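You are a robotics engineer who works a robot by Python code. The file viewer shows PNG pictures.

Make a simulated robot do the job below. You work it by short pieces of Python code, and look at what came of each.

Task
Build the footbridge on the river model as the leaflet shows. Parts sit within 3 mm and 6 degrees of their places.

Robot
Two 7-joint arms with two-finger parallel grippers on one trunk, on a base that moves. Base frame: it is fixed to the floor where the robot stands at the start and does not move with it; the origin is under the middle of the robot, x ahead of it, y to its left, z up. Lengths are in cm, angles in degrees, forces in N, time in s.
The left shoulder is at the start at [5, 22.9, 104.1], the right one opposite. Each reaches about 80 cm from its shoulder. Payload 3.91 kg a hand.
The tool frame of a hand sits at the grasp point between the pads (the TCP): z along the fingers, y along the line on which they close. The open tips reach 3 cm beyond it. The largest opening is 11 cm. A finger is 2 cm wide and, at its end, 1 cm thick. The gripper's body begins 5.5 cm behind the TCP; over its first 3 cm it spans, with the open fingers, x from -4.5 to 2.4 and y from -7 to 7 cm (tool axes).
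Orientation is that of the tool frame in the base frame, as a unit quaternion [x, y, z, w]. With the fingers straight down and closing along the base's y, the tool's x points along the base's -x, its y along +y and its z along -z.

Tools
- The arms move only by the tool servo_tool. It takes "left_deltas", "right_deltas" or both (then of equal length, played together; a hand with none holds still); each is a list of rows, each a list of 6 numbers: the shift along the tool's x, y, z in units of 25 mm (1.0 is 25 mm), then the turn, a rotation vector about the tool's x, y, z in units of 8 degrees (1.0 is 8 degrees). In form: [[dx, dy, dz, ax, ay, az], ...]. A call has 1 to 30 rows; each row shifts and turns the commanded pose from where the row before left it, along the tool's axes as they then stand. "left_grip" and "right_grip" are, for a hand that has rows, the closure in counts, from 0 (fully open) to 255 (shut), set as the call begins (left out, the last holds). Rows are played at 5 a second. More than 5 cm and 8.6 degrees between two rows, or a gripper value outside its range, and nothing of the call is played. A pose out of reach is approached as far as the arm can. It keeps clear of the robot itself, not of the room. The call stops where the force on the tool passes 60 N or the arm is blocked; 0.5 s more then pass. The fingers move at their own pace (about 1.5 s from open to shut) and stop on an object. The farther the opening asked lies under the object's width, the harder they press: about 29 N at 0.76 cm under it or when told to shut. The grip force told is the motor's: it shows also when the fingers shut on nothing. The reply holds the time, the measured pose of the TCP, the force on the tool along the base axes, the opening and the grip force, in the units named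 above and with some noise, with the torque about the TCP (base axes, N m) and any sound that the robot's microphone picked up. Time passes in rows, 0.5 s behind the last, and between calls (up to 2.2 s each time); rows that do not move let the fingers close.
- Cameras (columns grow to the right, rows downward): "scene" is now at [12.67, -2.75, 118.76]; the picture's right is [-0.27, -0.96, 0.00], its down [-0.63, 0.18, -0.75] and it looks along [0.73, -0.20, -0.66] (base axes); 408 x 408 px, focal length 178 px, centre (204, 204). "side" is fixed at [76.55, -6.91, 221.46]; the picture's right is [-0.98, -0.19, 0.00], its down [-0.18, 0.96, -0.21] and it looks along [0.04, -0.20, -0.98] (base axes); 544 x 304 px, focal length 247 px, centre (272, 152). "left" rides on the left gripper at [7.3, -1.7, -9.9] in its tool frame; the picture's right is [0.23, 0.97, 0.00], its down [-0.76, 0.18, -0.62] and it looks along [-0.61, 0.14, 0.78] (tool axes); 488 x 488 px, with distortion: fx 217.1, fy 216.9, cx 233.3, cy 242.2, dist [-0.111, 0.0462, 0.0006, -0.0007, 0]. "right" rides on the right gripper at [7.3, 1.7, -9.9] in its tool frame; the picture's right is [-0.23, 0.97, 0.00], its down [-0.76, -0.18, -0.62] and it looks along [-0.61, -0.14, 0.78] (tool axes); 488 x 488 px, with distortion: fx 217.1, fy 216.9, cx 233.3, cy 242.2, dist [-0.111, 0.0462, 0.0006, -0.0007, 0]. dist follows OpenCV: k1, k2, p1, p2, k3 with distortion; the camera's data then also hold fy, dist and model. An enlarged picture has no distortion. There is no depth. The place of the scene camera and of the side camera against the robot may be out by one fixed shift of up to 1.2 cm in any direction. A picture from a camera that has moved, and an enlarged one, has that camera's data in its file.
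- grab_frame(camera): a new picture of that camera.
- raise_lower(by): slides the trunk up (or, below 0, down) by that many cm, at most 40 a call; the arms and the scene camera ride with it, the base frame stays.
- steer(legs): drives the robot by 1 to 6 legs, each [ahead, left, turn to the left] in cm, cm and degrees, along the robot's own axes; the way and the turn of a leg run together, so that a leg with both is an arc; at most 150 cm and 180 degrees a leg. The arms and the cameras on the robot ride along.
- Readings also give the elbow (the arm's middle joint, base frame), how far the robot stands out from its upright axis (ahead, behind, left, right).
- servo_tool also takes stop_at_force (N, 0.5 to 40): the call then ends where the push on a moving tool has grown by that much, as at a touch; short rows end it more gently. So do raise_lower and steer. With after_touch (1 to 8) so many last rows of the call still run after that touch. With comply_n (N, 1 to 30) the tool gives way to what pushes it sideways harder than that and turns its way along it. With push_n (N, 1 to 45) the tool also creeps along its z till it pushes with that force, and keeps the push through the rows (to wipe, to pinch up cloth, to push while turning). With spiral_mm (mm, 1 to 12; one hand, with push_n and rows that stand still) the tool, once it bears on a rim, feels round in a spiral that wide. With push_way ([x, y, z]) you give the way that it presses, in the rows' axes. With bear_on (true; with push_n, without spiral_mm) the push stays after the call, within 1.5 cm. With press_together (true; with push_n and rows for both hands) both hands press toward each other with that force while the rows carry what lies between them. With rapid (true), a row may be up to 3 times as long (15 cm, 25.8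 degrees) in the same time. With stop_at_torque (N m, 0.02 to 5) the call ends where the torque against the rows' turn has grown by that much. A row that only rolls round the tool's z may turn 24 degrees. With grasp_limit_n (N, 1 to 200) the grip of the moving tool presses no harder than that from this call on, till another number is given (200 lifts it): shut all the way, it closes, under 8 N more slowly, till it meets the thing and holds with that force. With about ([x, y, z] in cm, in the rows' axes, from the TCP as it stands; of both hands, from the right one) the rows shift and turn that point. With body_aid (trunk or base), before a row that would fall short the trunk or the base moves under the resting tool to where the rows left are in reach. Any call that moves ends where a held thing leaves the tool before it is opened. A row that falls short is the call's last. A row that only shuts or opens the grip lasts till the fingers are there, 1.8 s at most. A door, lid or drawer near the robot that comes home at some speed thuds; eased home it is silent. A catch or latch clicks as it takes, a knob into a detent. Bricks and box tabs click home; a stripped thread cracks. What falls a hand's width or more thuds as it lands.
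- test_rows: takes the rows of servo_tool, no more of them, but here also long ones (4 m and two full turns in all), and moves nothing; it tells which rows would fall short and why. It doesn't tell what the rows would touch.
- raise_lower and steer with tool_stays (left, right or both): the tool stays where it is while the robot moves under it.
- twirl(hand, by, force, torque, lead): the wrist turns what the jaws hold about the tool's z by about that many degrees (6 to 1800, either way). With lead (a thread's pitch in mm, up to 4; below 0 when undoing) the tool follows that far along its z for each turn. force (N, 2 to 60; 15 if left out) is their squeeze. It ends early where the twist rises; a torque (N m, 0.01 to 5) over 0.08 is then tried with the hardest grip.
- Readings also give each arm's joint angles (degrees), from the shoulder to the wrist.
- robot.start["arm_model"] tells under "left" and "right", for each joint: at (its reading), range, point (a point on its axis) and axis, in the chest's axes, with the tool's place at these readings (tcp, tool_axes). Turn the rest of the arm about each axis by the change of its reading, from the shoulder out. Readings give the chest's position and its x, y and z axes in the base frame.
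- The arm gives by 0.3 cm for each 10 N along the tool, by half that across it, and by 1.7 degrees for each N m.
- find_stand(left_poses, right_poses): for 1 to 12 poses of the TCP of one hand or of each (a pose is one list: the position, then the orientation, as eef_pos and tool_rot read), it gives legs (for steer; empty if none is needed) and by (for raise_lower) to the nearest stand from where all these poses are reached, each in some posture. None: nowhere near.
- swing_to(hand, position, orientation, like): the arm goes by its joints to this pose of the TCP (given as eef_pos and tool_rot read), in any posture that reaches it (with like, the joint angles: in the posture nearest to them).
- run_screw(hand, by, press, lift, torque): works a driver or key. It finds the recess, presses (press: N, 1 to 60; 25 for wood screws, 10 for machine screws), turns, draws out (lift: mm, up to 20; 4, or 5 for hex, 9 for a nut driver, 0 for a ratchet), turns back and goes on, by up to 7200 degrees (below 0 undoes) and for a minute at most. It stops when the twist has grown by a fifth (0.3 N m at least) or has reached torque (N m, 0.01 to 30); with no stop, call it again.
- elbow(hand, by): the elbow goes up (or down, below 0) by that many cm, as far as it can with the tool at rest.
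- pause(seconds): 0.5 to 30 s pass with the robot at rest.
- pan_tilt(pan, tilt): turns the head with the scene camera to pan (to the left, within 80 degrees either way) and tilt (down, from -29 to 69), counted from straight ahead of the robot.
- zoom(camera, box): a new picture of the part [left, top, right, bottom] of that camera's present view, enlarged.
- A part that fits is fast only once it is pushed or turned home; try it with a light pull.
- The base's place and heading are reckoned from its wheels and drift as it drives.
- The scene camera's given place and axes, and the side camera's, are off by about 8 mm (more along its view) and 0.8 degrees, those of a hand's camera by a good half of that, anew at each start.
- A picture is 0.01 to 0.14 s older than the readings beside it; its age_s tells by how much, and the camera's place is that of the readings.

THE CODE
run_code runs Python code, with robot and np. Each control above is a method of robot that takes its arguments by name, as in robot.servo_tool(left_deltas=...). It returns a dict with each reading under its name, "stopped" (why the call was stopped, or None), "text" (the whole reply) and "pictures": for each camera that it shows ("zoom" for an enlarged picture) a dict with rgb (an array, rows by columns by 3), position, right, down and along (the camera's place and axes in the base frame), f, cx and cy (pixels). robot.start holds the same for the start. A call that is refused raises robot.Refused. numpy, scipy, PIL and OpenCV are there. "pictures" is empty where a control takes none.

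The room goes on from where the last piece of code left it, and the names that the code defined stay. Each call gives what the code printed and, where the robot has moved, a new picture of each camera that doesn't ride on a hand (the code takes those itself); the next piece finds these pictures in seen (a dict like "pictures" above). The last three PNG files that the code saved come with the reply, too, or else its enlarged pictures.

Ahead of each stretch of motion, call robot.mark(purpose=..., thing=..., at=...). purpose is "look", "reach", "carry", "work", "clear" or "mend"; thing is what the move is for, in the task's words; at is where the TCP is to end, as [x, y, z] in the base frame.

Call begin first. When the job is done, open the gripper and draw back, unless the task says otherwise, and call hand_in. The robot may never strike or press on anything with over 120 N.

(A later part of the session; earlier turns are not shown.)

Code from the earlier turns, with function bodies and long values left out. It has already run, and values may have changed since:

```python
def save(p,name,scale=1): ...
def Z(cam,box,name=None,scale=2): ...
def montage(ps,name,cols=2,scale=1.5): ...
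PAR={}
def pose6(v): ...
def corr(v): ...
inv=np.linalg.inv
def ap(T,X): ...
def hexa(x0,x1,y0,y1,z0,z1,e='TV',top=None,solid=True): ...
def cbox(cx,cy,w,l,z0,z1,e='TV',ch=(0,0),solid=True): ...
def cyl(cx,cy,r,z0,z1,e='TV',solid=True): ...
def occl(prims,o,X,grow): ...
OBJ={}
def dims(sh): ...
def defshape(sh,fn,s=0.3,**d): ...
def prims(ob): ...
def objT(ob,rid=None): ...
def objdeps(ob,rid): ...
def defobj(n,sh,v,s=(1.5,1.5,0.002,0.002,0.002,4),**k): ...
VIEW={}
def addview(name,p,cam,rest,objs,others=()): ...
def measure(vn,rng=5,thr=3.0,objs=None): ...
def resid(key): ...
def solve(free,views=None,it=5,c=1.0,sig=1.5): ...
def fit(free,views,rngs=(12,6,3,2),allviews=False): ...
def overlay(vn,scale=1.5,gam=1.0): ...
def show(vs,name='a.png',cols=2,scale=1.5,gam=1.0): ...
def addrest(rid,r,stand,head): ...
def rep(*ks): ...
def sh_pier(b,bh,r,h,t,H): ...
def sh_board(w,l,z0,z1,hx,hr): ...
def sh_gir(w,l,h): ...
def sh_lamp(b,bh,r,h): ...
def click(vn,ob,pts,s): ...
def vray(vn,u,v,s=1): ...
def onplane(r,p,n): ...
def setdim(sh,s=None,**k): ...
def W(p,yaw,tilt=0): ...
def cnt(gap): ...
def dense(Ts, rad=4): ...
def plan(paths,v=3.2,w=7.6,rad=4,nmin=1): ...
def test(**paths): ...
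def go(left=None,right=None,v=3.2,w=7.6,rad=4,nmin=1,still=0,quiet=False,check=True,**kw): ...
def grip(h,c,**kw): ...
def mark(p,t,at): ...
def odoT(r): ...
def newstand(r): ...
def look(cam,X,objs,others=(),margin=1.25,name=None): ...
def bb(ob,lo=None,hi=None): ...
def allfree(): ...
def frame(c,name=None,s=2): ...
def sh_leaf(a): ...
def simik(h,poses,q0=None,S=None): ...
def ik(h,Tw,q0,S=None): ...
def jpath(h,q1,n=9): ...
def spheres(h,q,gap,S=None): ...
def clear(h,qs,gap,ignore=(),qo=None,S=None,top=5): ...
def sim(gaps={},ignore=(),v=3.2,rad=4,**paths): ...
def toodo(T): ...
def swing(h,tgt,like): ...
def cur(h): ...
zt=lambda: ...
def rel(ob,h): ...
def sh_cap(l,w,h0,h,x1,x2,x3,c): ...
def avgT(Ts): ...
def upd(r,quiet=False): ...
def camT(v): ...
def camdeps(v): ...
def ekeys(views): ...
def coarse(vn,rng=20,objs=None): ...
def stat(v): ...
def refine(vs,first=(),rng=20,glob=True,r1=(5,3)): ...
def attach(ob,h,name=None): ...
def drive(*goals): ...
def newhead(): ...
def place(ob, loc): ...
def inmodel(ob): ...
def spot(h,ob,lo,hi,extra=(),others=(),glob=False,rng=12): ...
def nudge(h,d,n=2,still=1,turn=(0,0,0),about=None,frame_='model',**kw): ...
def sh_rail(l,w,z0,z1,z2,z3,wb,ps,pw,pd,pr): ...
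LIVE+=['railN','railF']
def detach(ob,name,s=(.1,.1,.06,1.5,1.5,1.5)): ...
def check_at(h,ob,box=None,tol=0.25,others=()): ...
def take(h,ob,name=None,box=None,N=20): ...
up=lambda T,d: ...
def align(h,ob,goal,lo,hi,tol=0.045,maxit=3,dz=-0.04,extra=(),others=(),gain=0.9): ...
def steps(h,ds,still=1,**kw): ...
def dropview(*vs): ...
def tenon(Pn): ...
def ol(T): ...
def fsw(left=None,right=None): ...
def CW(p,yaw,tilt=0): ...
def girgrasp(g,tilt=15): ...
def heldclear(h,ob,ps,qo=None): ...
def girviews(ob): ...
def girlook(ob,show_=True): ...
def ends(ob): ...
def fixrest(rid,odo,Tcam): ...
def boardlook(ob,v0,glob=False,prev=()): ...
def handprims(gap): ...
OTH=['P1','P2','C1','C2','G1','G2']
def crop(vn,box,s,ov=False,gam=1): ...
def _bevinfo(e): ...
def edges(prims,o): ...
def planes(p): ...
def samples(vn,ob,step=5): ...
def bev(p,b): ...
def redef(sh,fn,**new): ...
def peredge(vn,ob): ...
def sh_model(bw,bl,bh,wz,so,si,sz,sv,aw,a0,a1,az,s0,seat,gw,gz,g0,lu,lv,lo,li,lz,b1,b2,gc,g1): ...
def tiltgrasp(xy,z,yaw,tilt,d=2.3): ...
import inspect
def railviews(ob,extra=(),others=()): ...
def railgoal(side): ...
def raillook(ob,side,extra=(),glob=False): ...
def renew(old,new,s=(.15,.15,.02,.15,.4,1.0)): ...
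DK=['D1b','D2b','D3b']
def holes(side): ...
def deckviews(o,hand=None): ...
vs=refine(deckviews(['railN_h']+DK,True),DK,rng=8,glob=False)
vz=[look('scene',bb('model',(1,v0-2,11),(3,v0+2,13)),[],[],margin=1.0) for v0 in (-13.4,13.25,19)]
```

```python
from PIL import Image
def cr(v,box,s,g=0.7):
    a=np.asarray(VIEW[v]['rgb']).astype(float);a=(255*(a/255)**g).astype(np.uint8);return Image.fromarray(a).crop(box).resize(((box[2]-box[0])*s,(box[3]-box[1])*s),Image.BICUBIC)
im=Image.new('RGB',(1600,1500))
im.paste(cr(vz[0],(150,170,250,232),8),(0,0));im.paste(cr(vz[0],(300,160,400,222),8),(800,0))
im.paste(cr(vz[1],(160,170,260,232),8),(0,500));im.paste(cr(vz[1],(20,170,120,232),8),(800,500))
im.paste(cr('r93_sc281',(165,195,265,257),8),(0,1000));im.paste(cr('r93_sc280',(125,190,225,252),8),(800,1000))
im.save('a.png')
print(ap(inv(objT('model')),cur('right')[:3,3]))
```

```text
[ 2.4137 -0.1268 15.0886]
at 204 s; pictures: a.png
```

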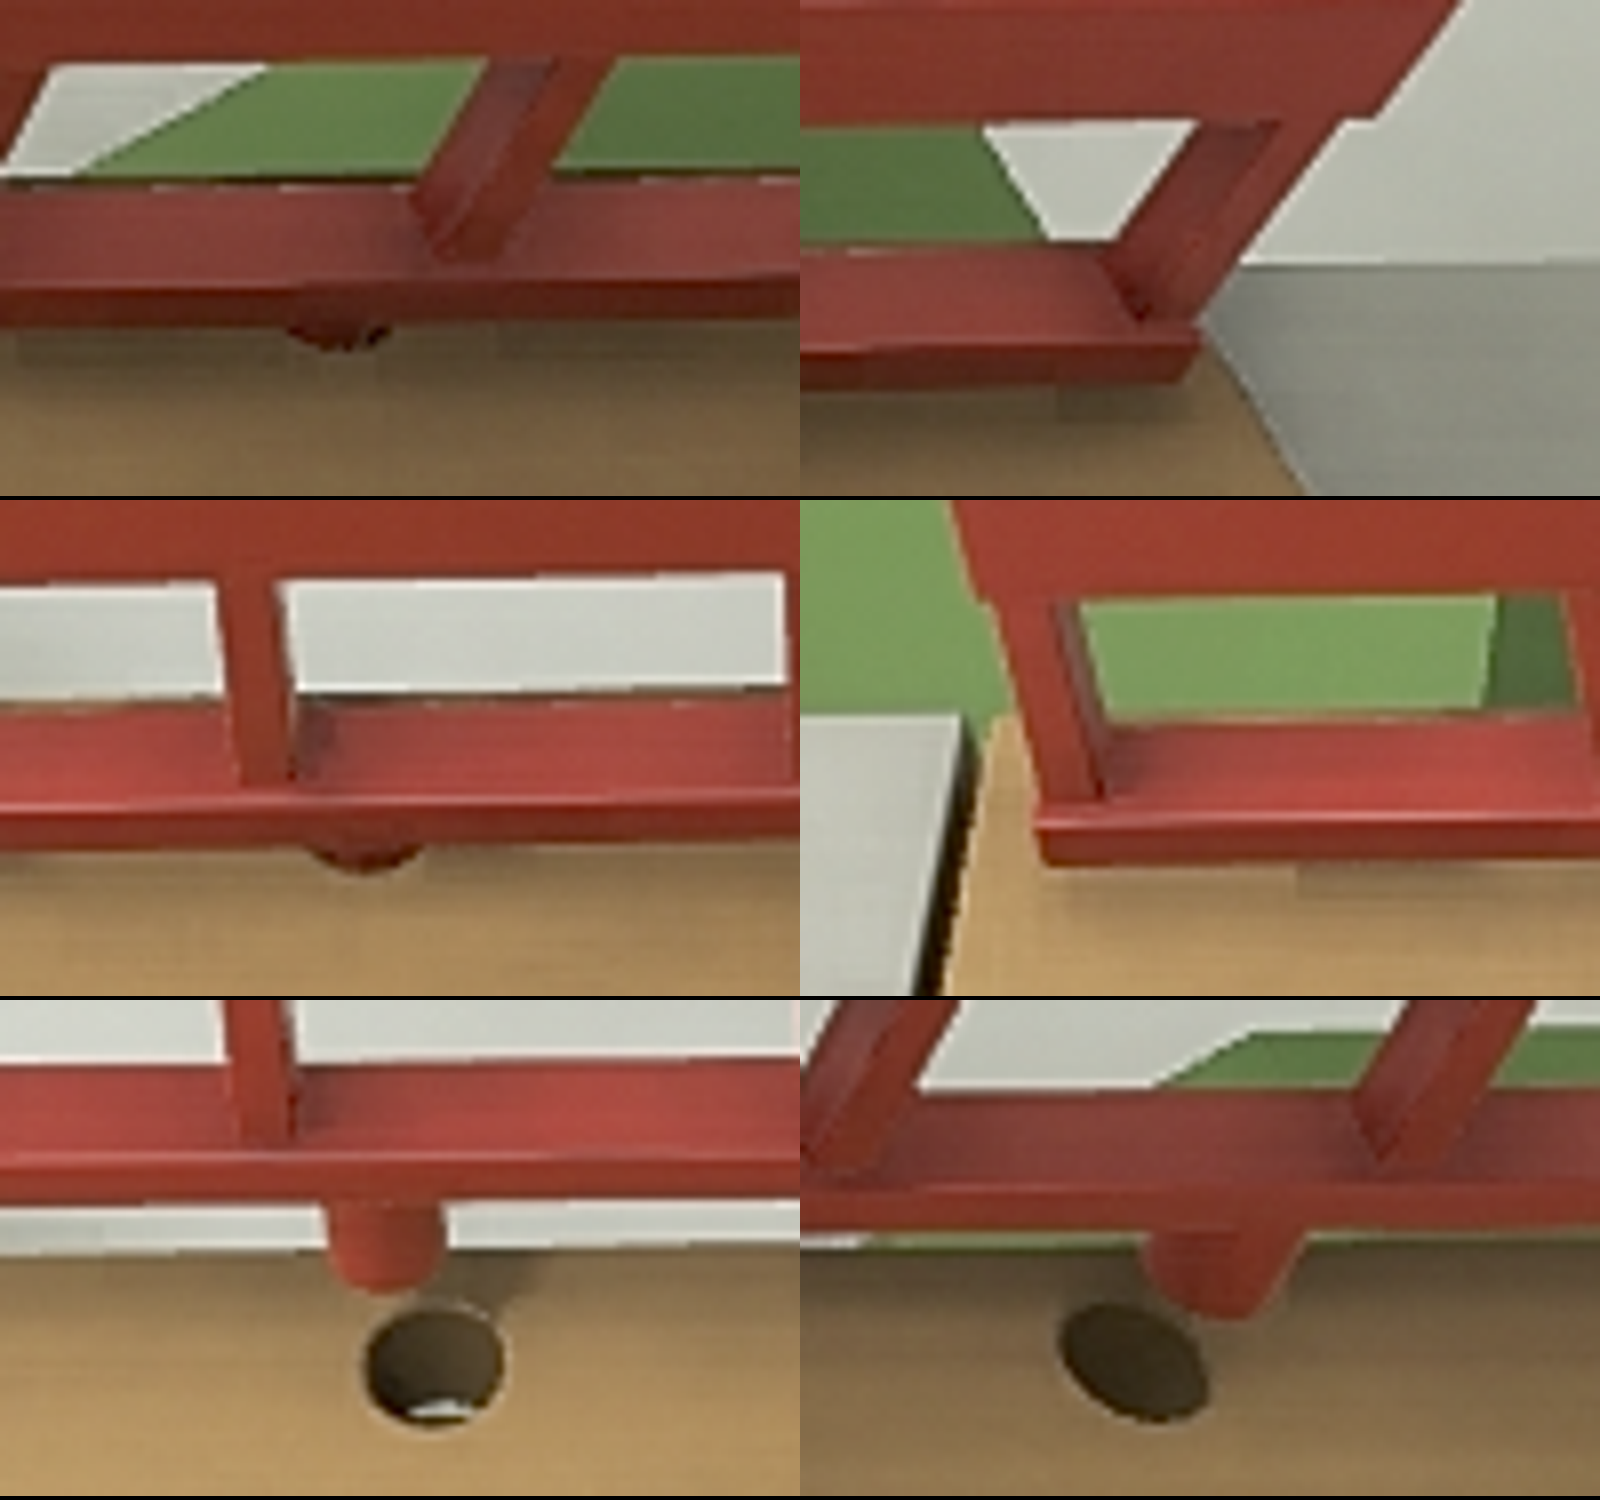

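```python
T0=cur('right');mark('clear','railing',up(T0,5))
grip('right',cnt(2.6));detach('railN_h','R1',s=(.15,.15,.1,.3,3,.5))
Tr=objT('railF');yr=np.degrees(np.arctan2(Tr[1,0],Tr[0,0]));Tg=W(Tr[:3,3]+[0,0.15,4.7],yr-90,0)
mark('reach','railing',Tg)
pR=[up(T0,5.5),W([88,-69,99.5],-91,0),up(Tg,10),up(Tg,4.2)]
sim(right=pR,gaps={'right':2.7},rad=2.5)
go(right=pR,rad=2.5,still=1)
vs=refine(railviews('railF'),['railF'],rng=8,glob=False);rep('railF');show(vs,'b.png',3,1.2,.85)
for d in ('D1','D2','D3'): renew(d+'b',d+'c')
DK=['D1c','D2c','D3c']
vs=refine(deckviews(['R1']+DK),['R1']+DK,rng=8,glob=False)
for d in DK+['R1']:print(d,inmodel(d))
show(vs,'a.png',2,1.8,.85)
```

```text
r98 t 204.3 stopped None chest [36.32, -48.34, 113.84] {'left_mean force': [-0.16, -0.16, 0.09], 'right_mean force': [0.17, -0.35, 0.21], 'stops so far': 1}
  left [ 59.21 -22.86  99.65   0.08   0.08  43.5 ] F [-0.7, 1.1, 0.1] gap 7.59 0.0 elb [ 44.   4. 121.] q [ 114.   58. -104.  139.  -76.   85.  -72.]
  right [ 73.11 -58.89  95.1   -0.52  -0.37 -90.73] F [0.2, -0.2, -0.2] gap 2.66 0.1 elb [ 72. -88. 115.] q [ 93.  55. -93. 130. -89.  89.  -1.]
right 5 [ 79.7 -63.3 100.1] q [ 98.  61. -89. 118. -83.  95. -18.] elb [ 68. -91. 116.] err 0.000
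right 11 [ 94.4 -73.4  97.7] q [ 94.  58. -91.  82. -88.  93. -52.] elb [ 69. -90. 115.] err 0.000
right 17 [102.7 -79.1  89.5] q [ 85.  45. -92.  45. -89.  84. -75.] elb [ 73. -84. 112.] err 0.000
  clear right [('R1', (0.5, 'finger', 1)), ('D2b', (0.8, 'finger', 0)), ('railF', (1.7, 'finger', 17)), ('G1', (1.8, 'finger', 0)), ('G2', (2.1, 'finger', 0))]
17 every row is in reach
r99 t 208.1 stopped None chest [36.33, -48.34, 113.9] {'stops so far': 1}
  left [ 59.22 -22.86  99.66   0.07   0.08  43.5 ] F [0.3, -0.6, 0.9] gap 7.59 0.0 elb [ 44.   4. 121.] q [ 114.   58. -104.  139.  -76.   85.  -72.]
  right [102.79 -79.13  89.43  -0.01  -0.16 -90.73] F [0.8, 0.5, -0.3] gap 2.66 0.0 elb [ 75. -83. 112.] q [ 84.  45. -90.  44. -90.  84. -76.]
  miss right [ 0.1  -0.01 -0.03] [-0.16  0.01  0.32]
   r99_ri307: railF 662/681 0.26
   r99_sc308: railF 395/428 0.16
   r99_sc309: railF 417/458 0.17
railF [102.7   -79.265   0.578  -0.035   0.374  -1.103] sd [0.052 0.055 0.069 0.053 0.104 0.053]
   r99_sc310: R1 181/200 0.19, D1c 127/129 0.13, model 158/176 0.13
   r99_sc311: R1 398/456 0.20, D1c 153/154 0.13, D2c 102/102 0.15, model 142/158 0.14
   r99_sc312: R1 408/468 0.27, D2c 123/123 0.12, D3c 106/106 0.09, model 101/102 0.16
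   r99_sc313: R1 187/207 0.21, D3c 133/133 0.09, model 331/358 0.15
D1c [  0.085 -13.382   9.744   0.024   0.117   0.045]
D2c [ 0.004 -0.06   9.746  0.109  0.375  0.7  ]
D3c [-0.062 13.279  9.747  0.043  0.322  0.412]
R1 [ 2.435 -0.1   10.298  0.036 -0.653  0.317]
at 208 s; pictures: scene, side, b.png, a.png
```

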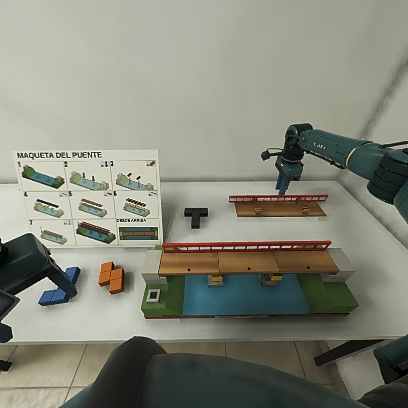

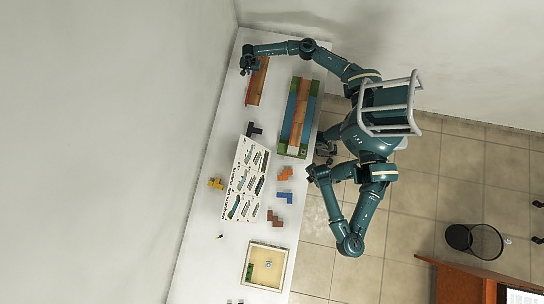

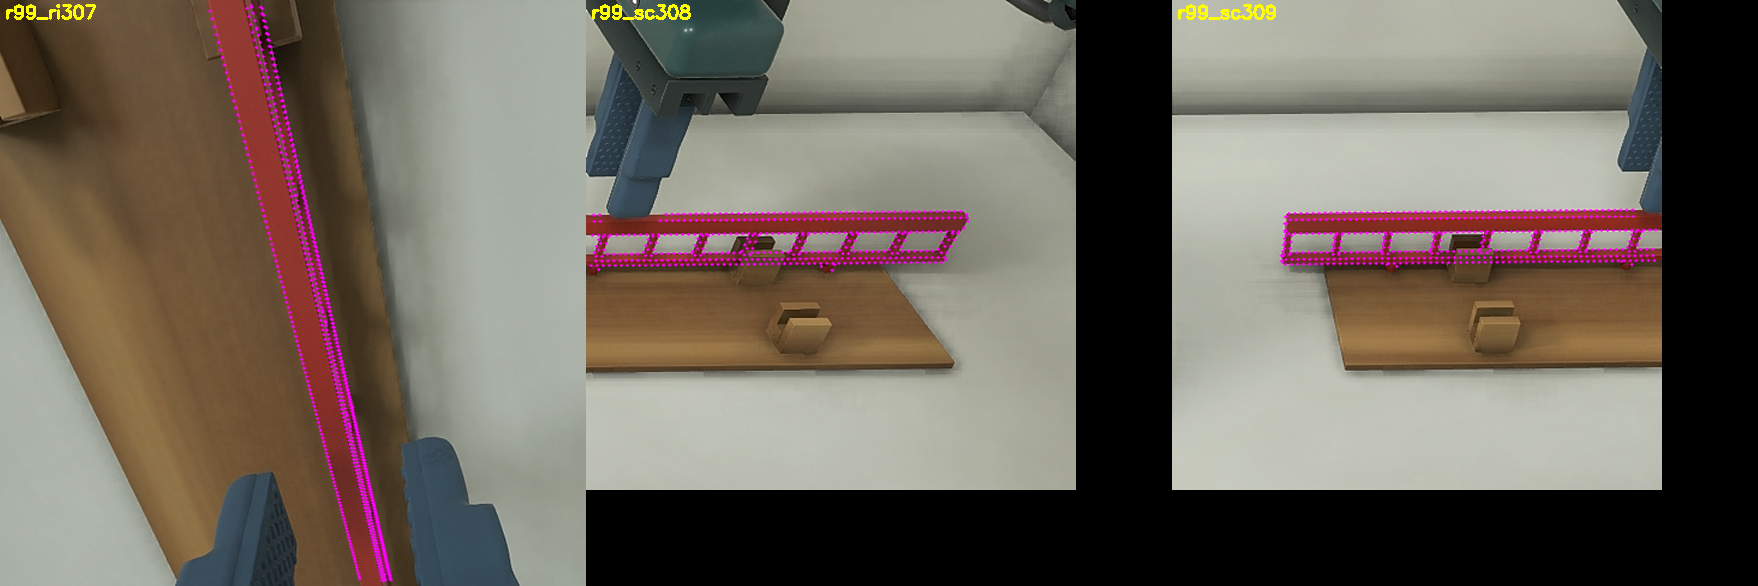

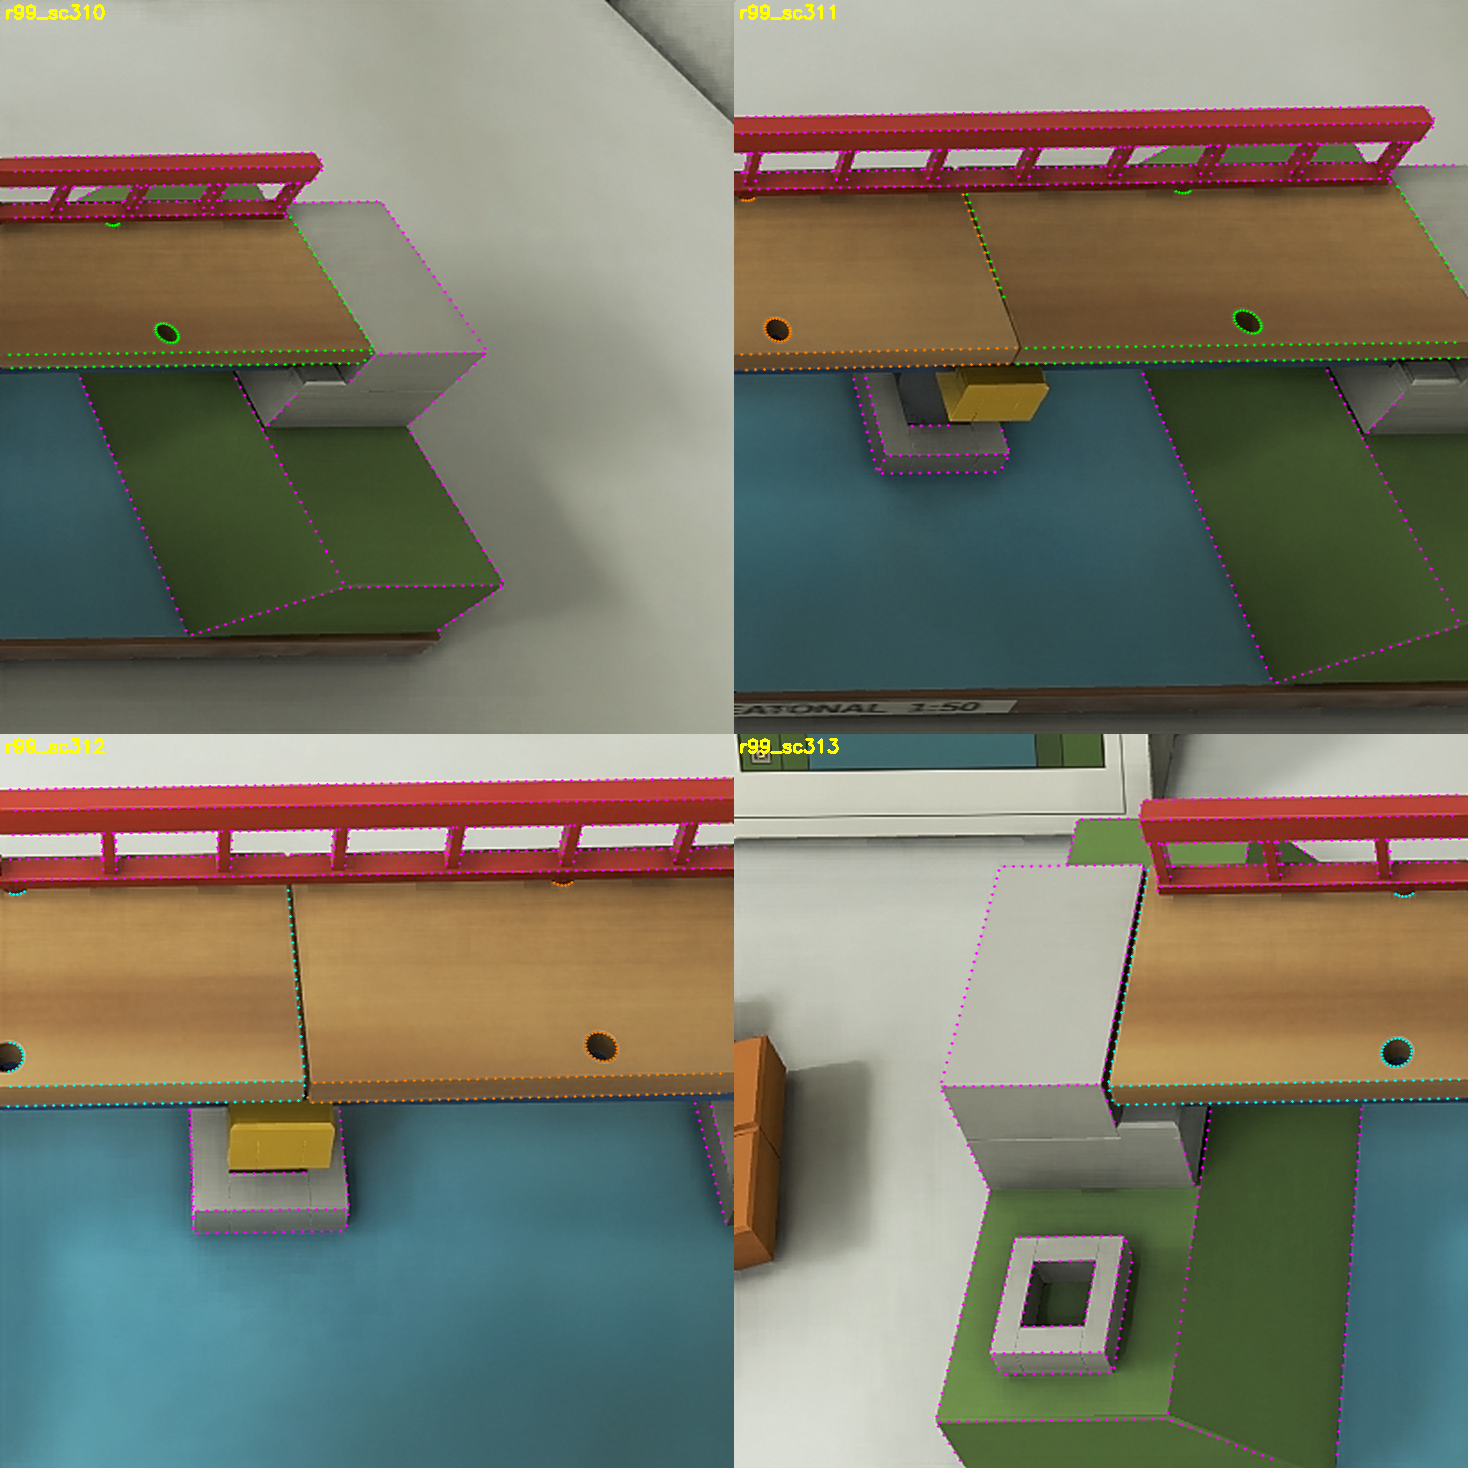

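```python
Tr=objT('railF');yr=np.degrees(np.arctan2(Tr[1,0],Tr[0,0]));Tg=W(Tr[:3,3]+[0.02,0.05,4.68],yr-90,0)
go(right=[Tg],v=1.5,still=1,stop_at_force=6)
vs=refine(railviews('railF'),['railF'],rng=8,glob=False);v=rel('railF','right');print(v)
assert abs(v[1])<0.2 and abs(v[0])<0.5 and abs(v[5]-90)<0.8
nm=attach('railF','right');grip('right',255,grasp_limit_n=30)
c,yw,rx=railgoal(-1);print(holes(-1),c,yw,rx)
mark('carry','railing',place('railF_h',[c[0],c[1],10.29,0,0,yw]))
T0=cur('right');go(right=[up(T0,4.5)],v=1.2,stop_at_force=6)
vs=refine(railviews('railF_h'),['railF_h'],rng=8,glob=False);rep('railF_h');show(vs,'a.png',3,1.2,.85)
pR=[up(T0,15.5),place('railF_h',[c[0]+12,c[1]-8,17.2,0,0,yw]),place('railF_h',[c[0],c[1],17.0,0,0,yw]),place('railF_h',[c[0],c[1],12.0,0,0,yw])]
pR[0]=W(T0[:3,3]+[-5,3,14],yr-90,0)
sim(right=pR,gaps={'right':0.6},rad=2.5);heldclear('right','railF_h',plan(dict(right=pR),rad=2.5)[1]['right'])
```

```text
r100 t 210.2 stopped None chest [36.32, -48.34, 113.9] {'stops so far': 1}
  left [ 59.22 -22.86  99.66   0.06   0.08  43.5 ] F [0.0, 0.2, -0.5] gap 7.59 0.0 elb [ 44.   4. 121.] q [ 114.   58. -104.  139.  -76.   85.  -72.]
  right [102.69 -79.2   85.43  -0.02  -0.12 -91.19] F [-0.5, 0.5, -0.8] gap 2.66 0.1 elb [ 75. -82. 110.] q [ 80.  43. -90.  41. -90.  80. -77.]
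  miss right [-0.03  0.02  0.17] [-0.12  0.03 -0.09]
   r100_ri314: railF 688/726 0.34
   r100_sc315: railF 345/370 0.16
   r100_sc316: railF 380/416 0.21
[ 0.137 -0.012 -4.722  0.135  0.51  90.153]
railF_h [ 0.1375 -0.0117 -4.7218  0.1355  0.5098 90.1526]
r101 t 210.9 stopped None chest [36.32, -48.34, 113.9] {'left_mean force': [-0.01, 0.02, -0.29], 'right_mean force': [-0.09, 0.2, 0.1], 'stops so far': 1}
  left [ 59.22 -22.86  99.66   0.06   0.08  43.5 ] F [-0.2, -0.3, -0.2] gap 7.59 0.0 elb [ 44.   4. 121.] q [ 114.   58. -104.  139.  -76.   85.  -72.]
  right [102.68 -79.2   85.42  -0.02  -0.12 -91.19] F [-0.4, -0.3, 0.6] gap 0.49 29.2 elb [ 75. -82. 110.] q [ 80.  43. -90.  41. -90.  80. -77.]
[[ -2.2079 -13.3844  11.2717]
 [ -2.2818  -0.0908  11.284 ]
 [ -2.3493  13.2614  11.2829]] [-2.2797 -0.0713 11.2795] 0.30415984817101827 0.024069439333226705
r102 t 213.2 stopped None chest [36.32, -48.35, 113.9] {'stops so far': 1}
  left [ 59.22 -22.87  99.66   0.06   0.08  43.5 ] F [0.1, -0.3, -0.1] gap 7.59 0.2 elb [ 44.   4. 121.] q [ 114.   58. -104.  139.  -76.   85.  -72.]
  right [102.56 -79.19  89.83  -0.02  -0.2  -91.19] F [0.4, 1.3, 0.0] gap 0.49 29.3 elb [ 75. -83. 112.] q [ 84.  46. -90.  45. -90.  85. -75.]
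  miss right [-0.12  0.01 -0.09] [-0.08  0.   -0.  ]
   r102_ri317: railF_h 330/378 0.17
   r102_sc318: railF_h 398/420 0.14
   r102_sc319: railF_h 394/422 0.22
railF_h [ 0.112  0.    -4.75   0.195  0.397 90.   ] sd [0.029 0.008 0.05  0.082 0.104 0.05 ]
right 6 [ 93.6 -74.  100. ] q [ 95.  60. -87.  84. -88.  97. -51.] elb [ 69. -91. 115.] err 0.000
right 12 [ 77.8 -65.1 101.9] q [ 98.  65. -85. 122. -81.  99. -17.] elb [ 67. -93. 116.] err 0.000
right 18 [ 68.5 -58.6  96.7] q [ 93.  55. -89. 139. -86.  91.   9.] elb [ 71. -89. 115.] err 0.000
  clear right [('D2c', (2.4, 'finger', 18)), ('R1', (2.5, 'finger', 17)), ('G2', (3.4, 'finger', 18)), ('G1', (4.1, 'finger', 18)), ('C1', (4.7, 'finger', 18))]
18 every row is in reach
  held railF_h [('D1c', (0.9, 18)), ('D2c', (0.9, 18)), ('D3c', (0.9, 18)), ('model', (1.0, 18)), ('G2', (1.8, 18))]
at 213 s; pictures: scene, side, a.png
```

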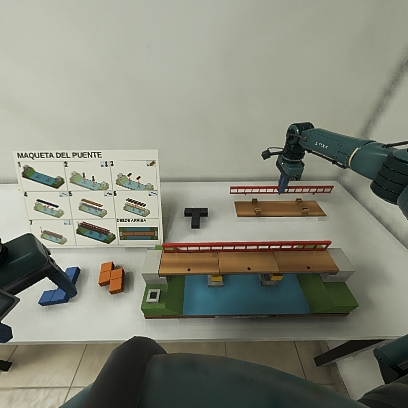

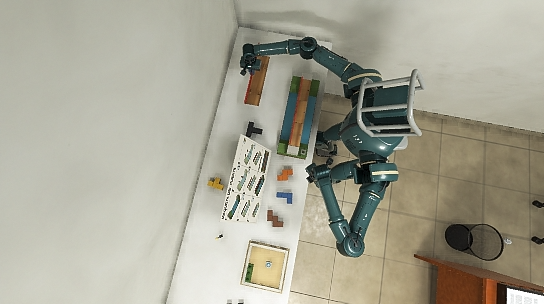

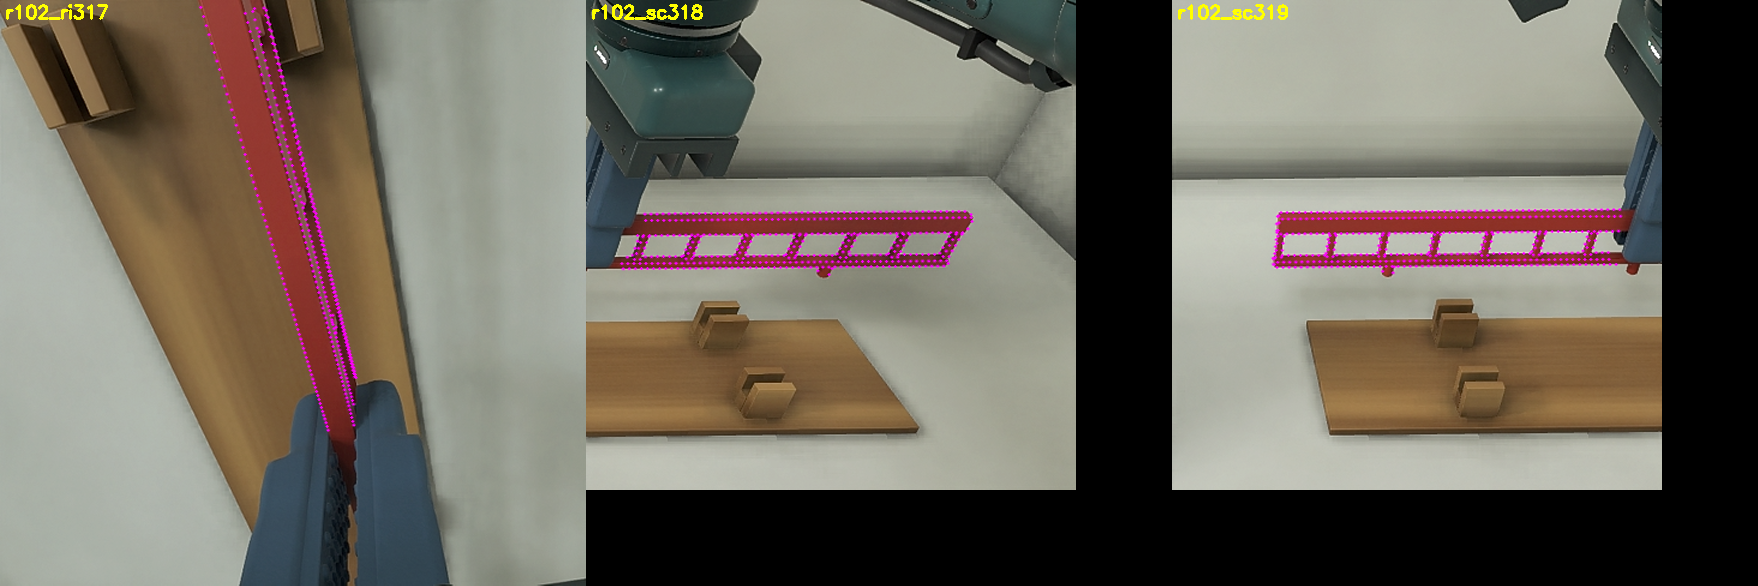

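```python
pR[-1]=place('railF_h',[c[0],c[1],11.85,0,0,yw])
go(right=pR,rad=2.5,still=2)
def raillook(ob,side,extra=(),glob=False):
    o=[ob]+DK+list(extra);oth=OTH+['model']
    vs=[look('right',bb(ob,(-1,-1,-1),(5.5,8,4.2)),o,oth,margin=1.0),look('scene',bb(ob,(-1,-18,-1),(1,-9,4.2)),o+['model'],OTH,margin=1.0),look('scene',bb(ob,(-1,9,-1),(1,18,4.2)),o+['model'],OTH,margin=1.0),look('scene',bb(ob,(-1,-1,-1),(1,8,4.2)),o,oth,margin=1.0)]
    vs=refine(vs,[ob],rng=8,glob=glob);m=inmodel(ob);T=pose6(m);H=holes(side)
    P=np.array([ap(T,[0,k*13.334,0]) for k in (-1,0,1)]);print('rail',m,'hand',np.round(PAR[ob],2));print('pin - hole\n',np.round(P-H,3));show(vs,'a.png',2,1.7,.85);return vs,P-H
vs,E=raillook('railF_h',-1,['R1'])
vz=look('right',bb('model',(1.3,-1.2,11.2),(3.3,1.2,11.8)),[],[],margin=1.0)
cr(vz,(0,0,488,488),2).save('b.png')
```

```text
r103 t 217.3 stopped None chest [36.32, -48.34, 113.87] {'left_mean force': [0.19, -0.12, -0.23], 'right_mean force': [0.25, 0.18, -0.36], 'stops so far': 1}
  left [ 59.23 -22.87  99.66   0.01   0.09  43.48] F [0.5, 0.3, -0.5] gap 7.59 0.1 elb [ 44.   4. 121.] q [ 114.   58. -104.  139.  -76.   85.  -72.]
  right [ 68.59 -58.52  96.59   0.29   0.23 -90.81] F [0.0, 0.1, 0.0] gap 0.49 29.5 elb [ 72. -88. 116.] q [ 95.  55. -91. 138. -86.  90.   8.]
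  miss right [ 0.14  0.1  -0.  ] [ 0.43  0.1  -0.11]
   r103_ri320: railF_h 380/435 0.47, D2c 24/31 0.43, D3c 27/28 0.23, R1 487/558 0.36
   r103_sc321: railF_h 344/438 0.29, D1c 140/174 0.18, R1 144/169 0.23, model 115/117 0.20
   r103_sc322: railF_h 480/508 0.14, D2c 0/1 9.00, D3c 196/196 0.10, R1 253/283 0.22, model 210/214 0.16
   r103_sc323: railF_h 312/335 0.16, D2c 106/122 0.10, D3c 52/52 0.08
rail [-2.109 -0.037 11.686  0.299 -0.224  0.217] hand [ 0.16 -0.01 -4.84  0.11  0.19 89.92]
pin - hole
 [[0.15  0.014 0.345]
 [0.173 0.054 0.402]
 [0.19  0.035 0.473]]
at 217 s; pictures: scene, side, a.png, b.png
```

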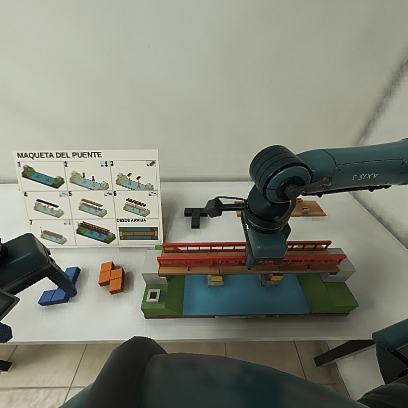

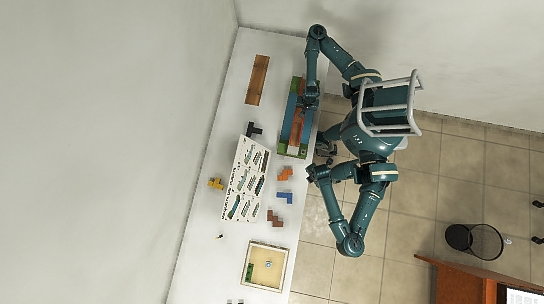

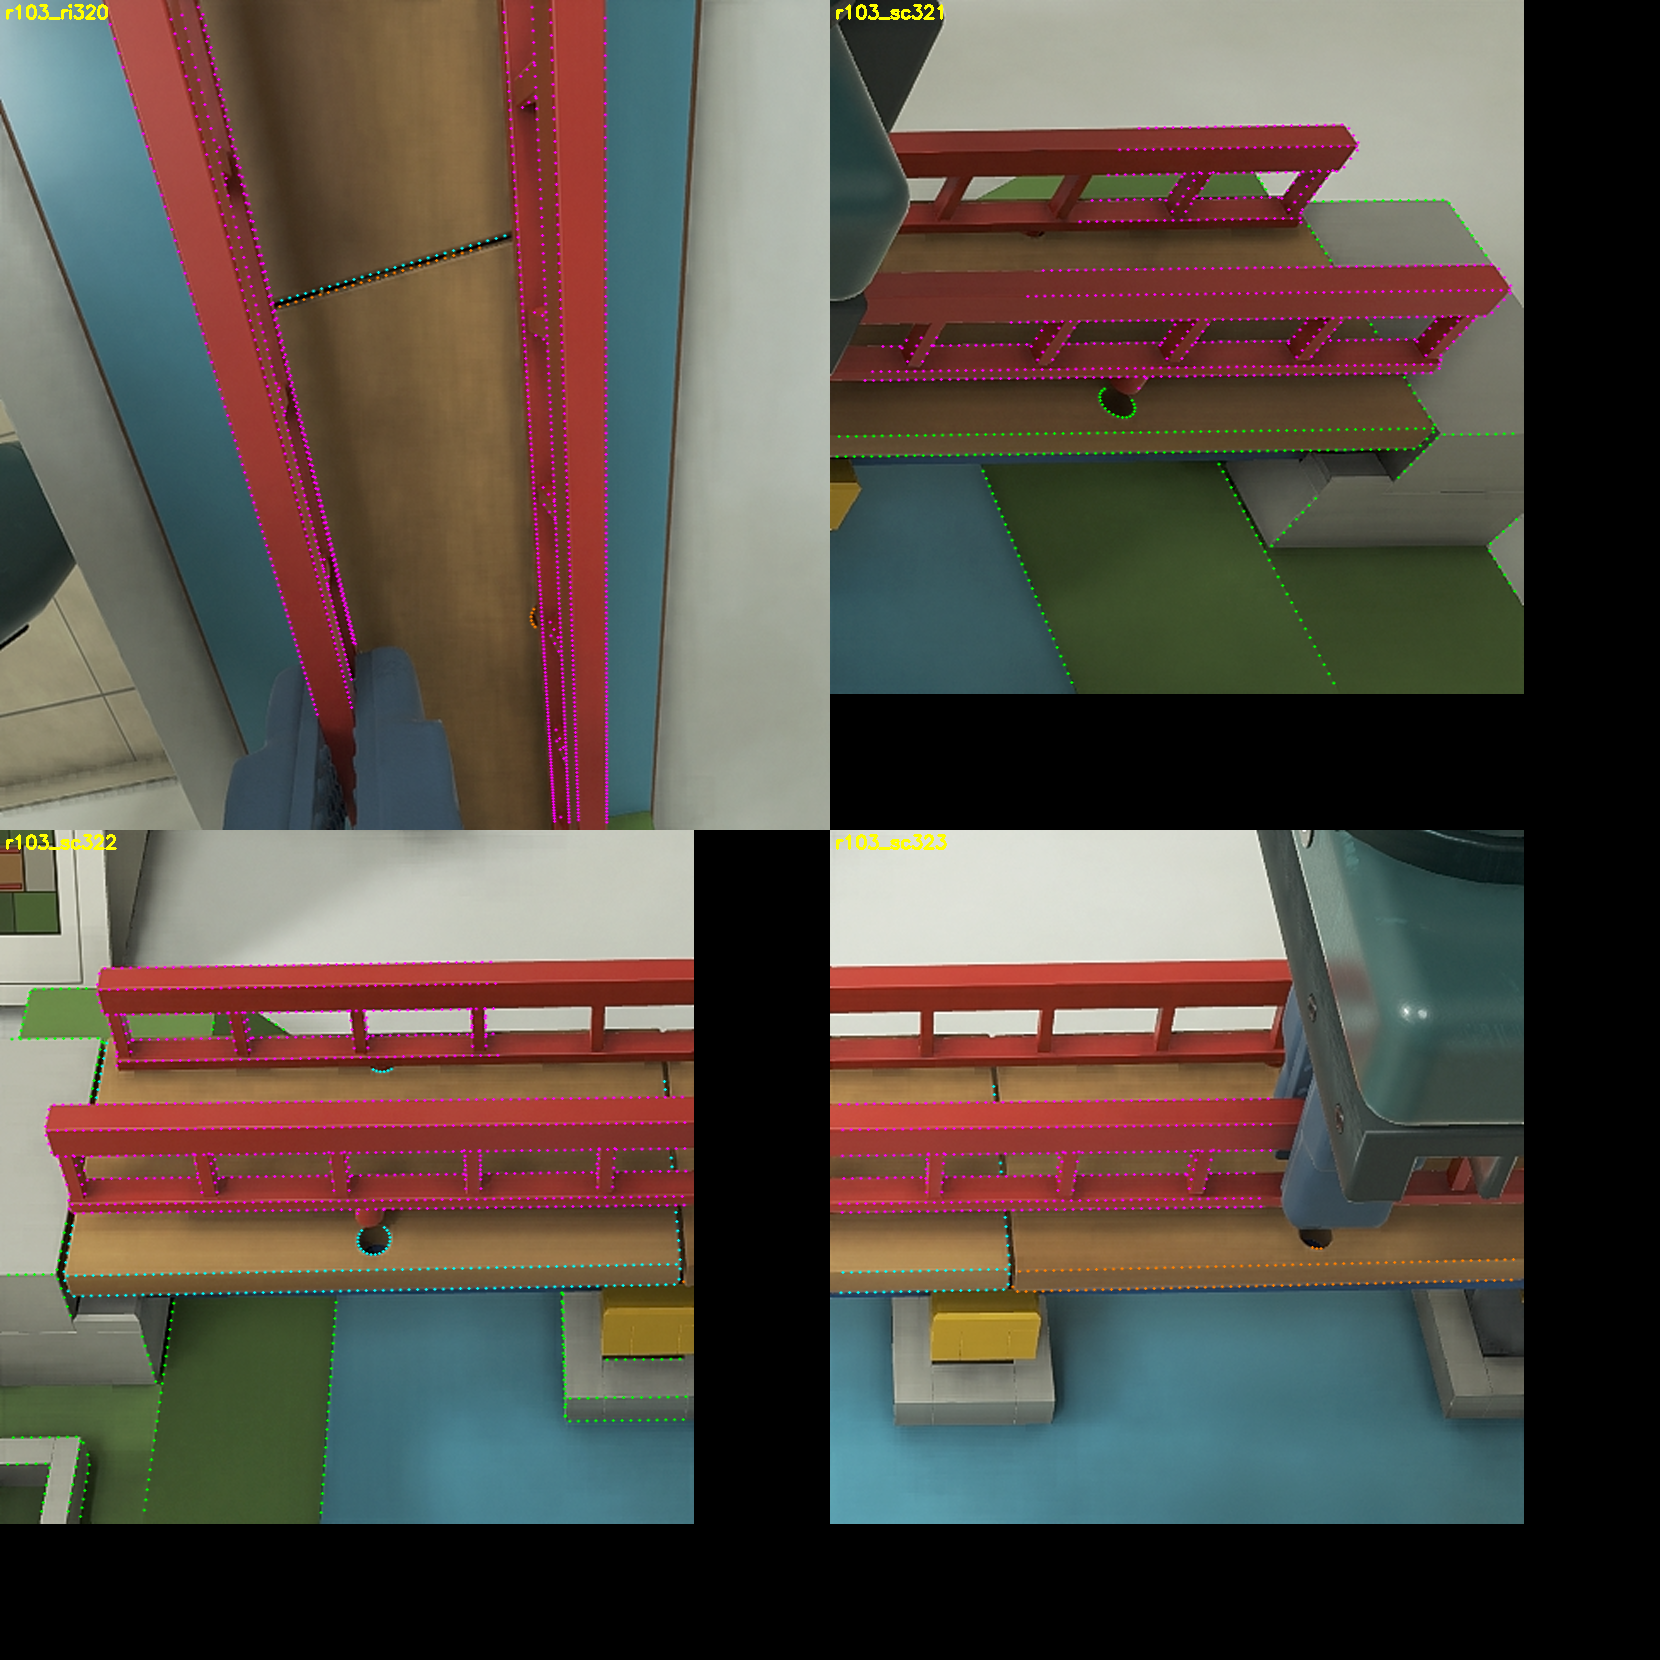

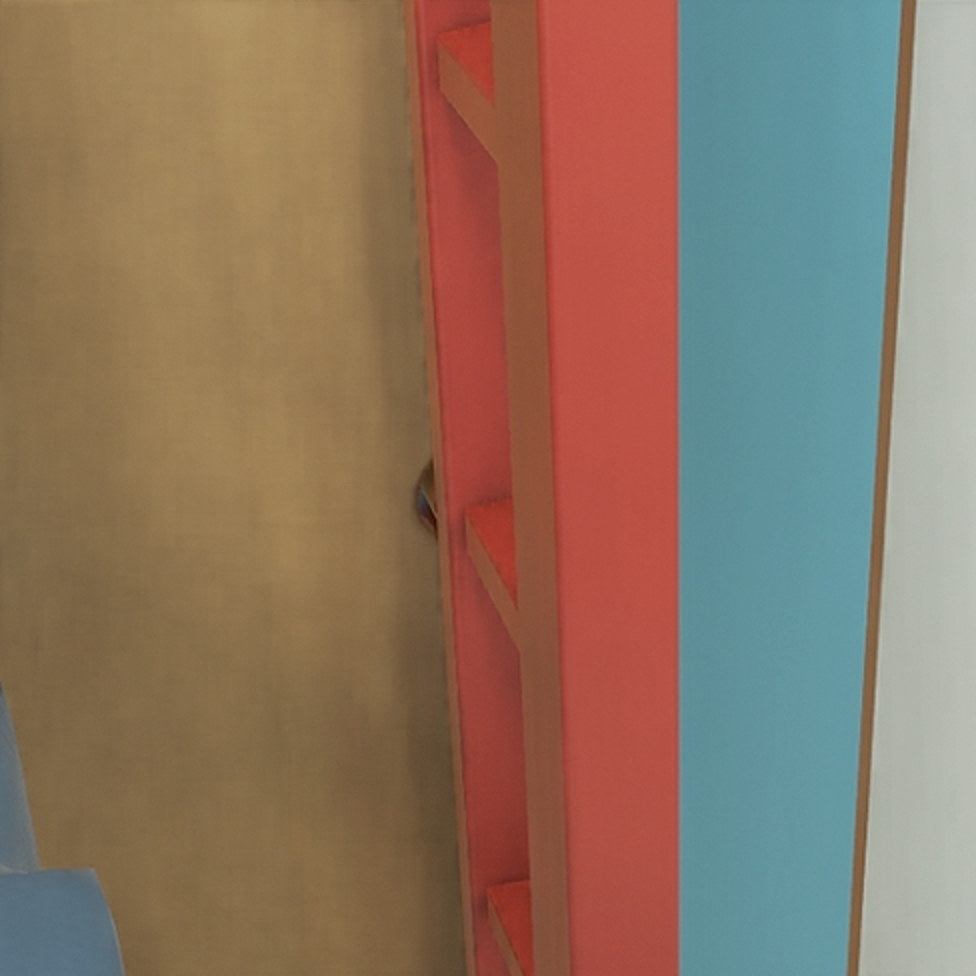

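```python
nudge('right',[-0.13,-0.03,-0.27],n=2,still=2)
vs,E=raillook('railF_h',-1,['R1'])
```

```text
r104 t 218.2 stopped None chest [36.32, -48.34, 113.87] {'left_mean force': [-0.08, -0.28, -0.05], 'right_mean force': [-0.03, -0.38, -0.23], 'stops so far': 1}
  asked [-0.13 -0.03 -0.27] moved [-0.16  0.   -0.18] F [1.0, 0.2, -1.8] tq [-0.01, -0.02, -0.01] gap 0.49
   r104_ri325: railF_h 364/430 0.45, D2c 22/31 0.58, D3c 29/30 0.24, R1 475/548 0.36
   r104_sc326: railF_h 347/435 0.29, D1c 131/166 0.14, R1 140/167 0.25, model 121/126 0.16
   r104_sc327: railF_h 484/507 0.14, D2c 3/3 0.15, D3c 191/190 0.09, R1 253/282 0.23, model 214/223 0.17
   r104_sc328: railF_h 310/334 0.17, D2c 108/119 0.11, D3c 51/50 0.09
rail [-2.243 -0.028 11.477  0.227 -0.218  0.212] hand [ 0.16 -0.01 -4.82  0.06  0.18 89.9 ]
pin - hole
 [[0.014 0.023 0.152]
 [0.039 0.063 0.193]
 [0.057 0.044 0.247]]
at 218 s; pictures: scene, side, a.png
```

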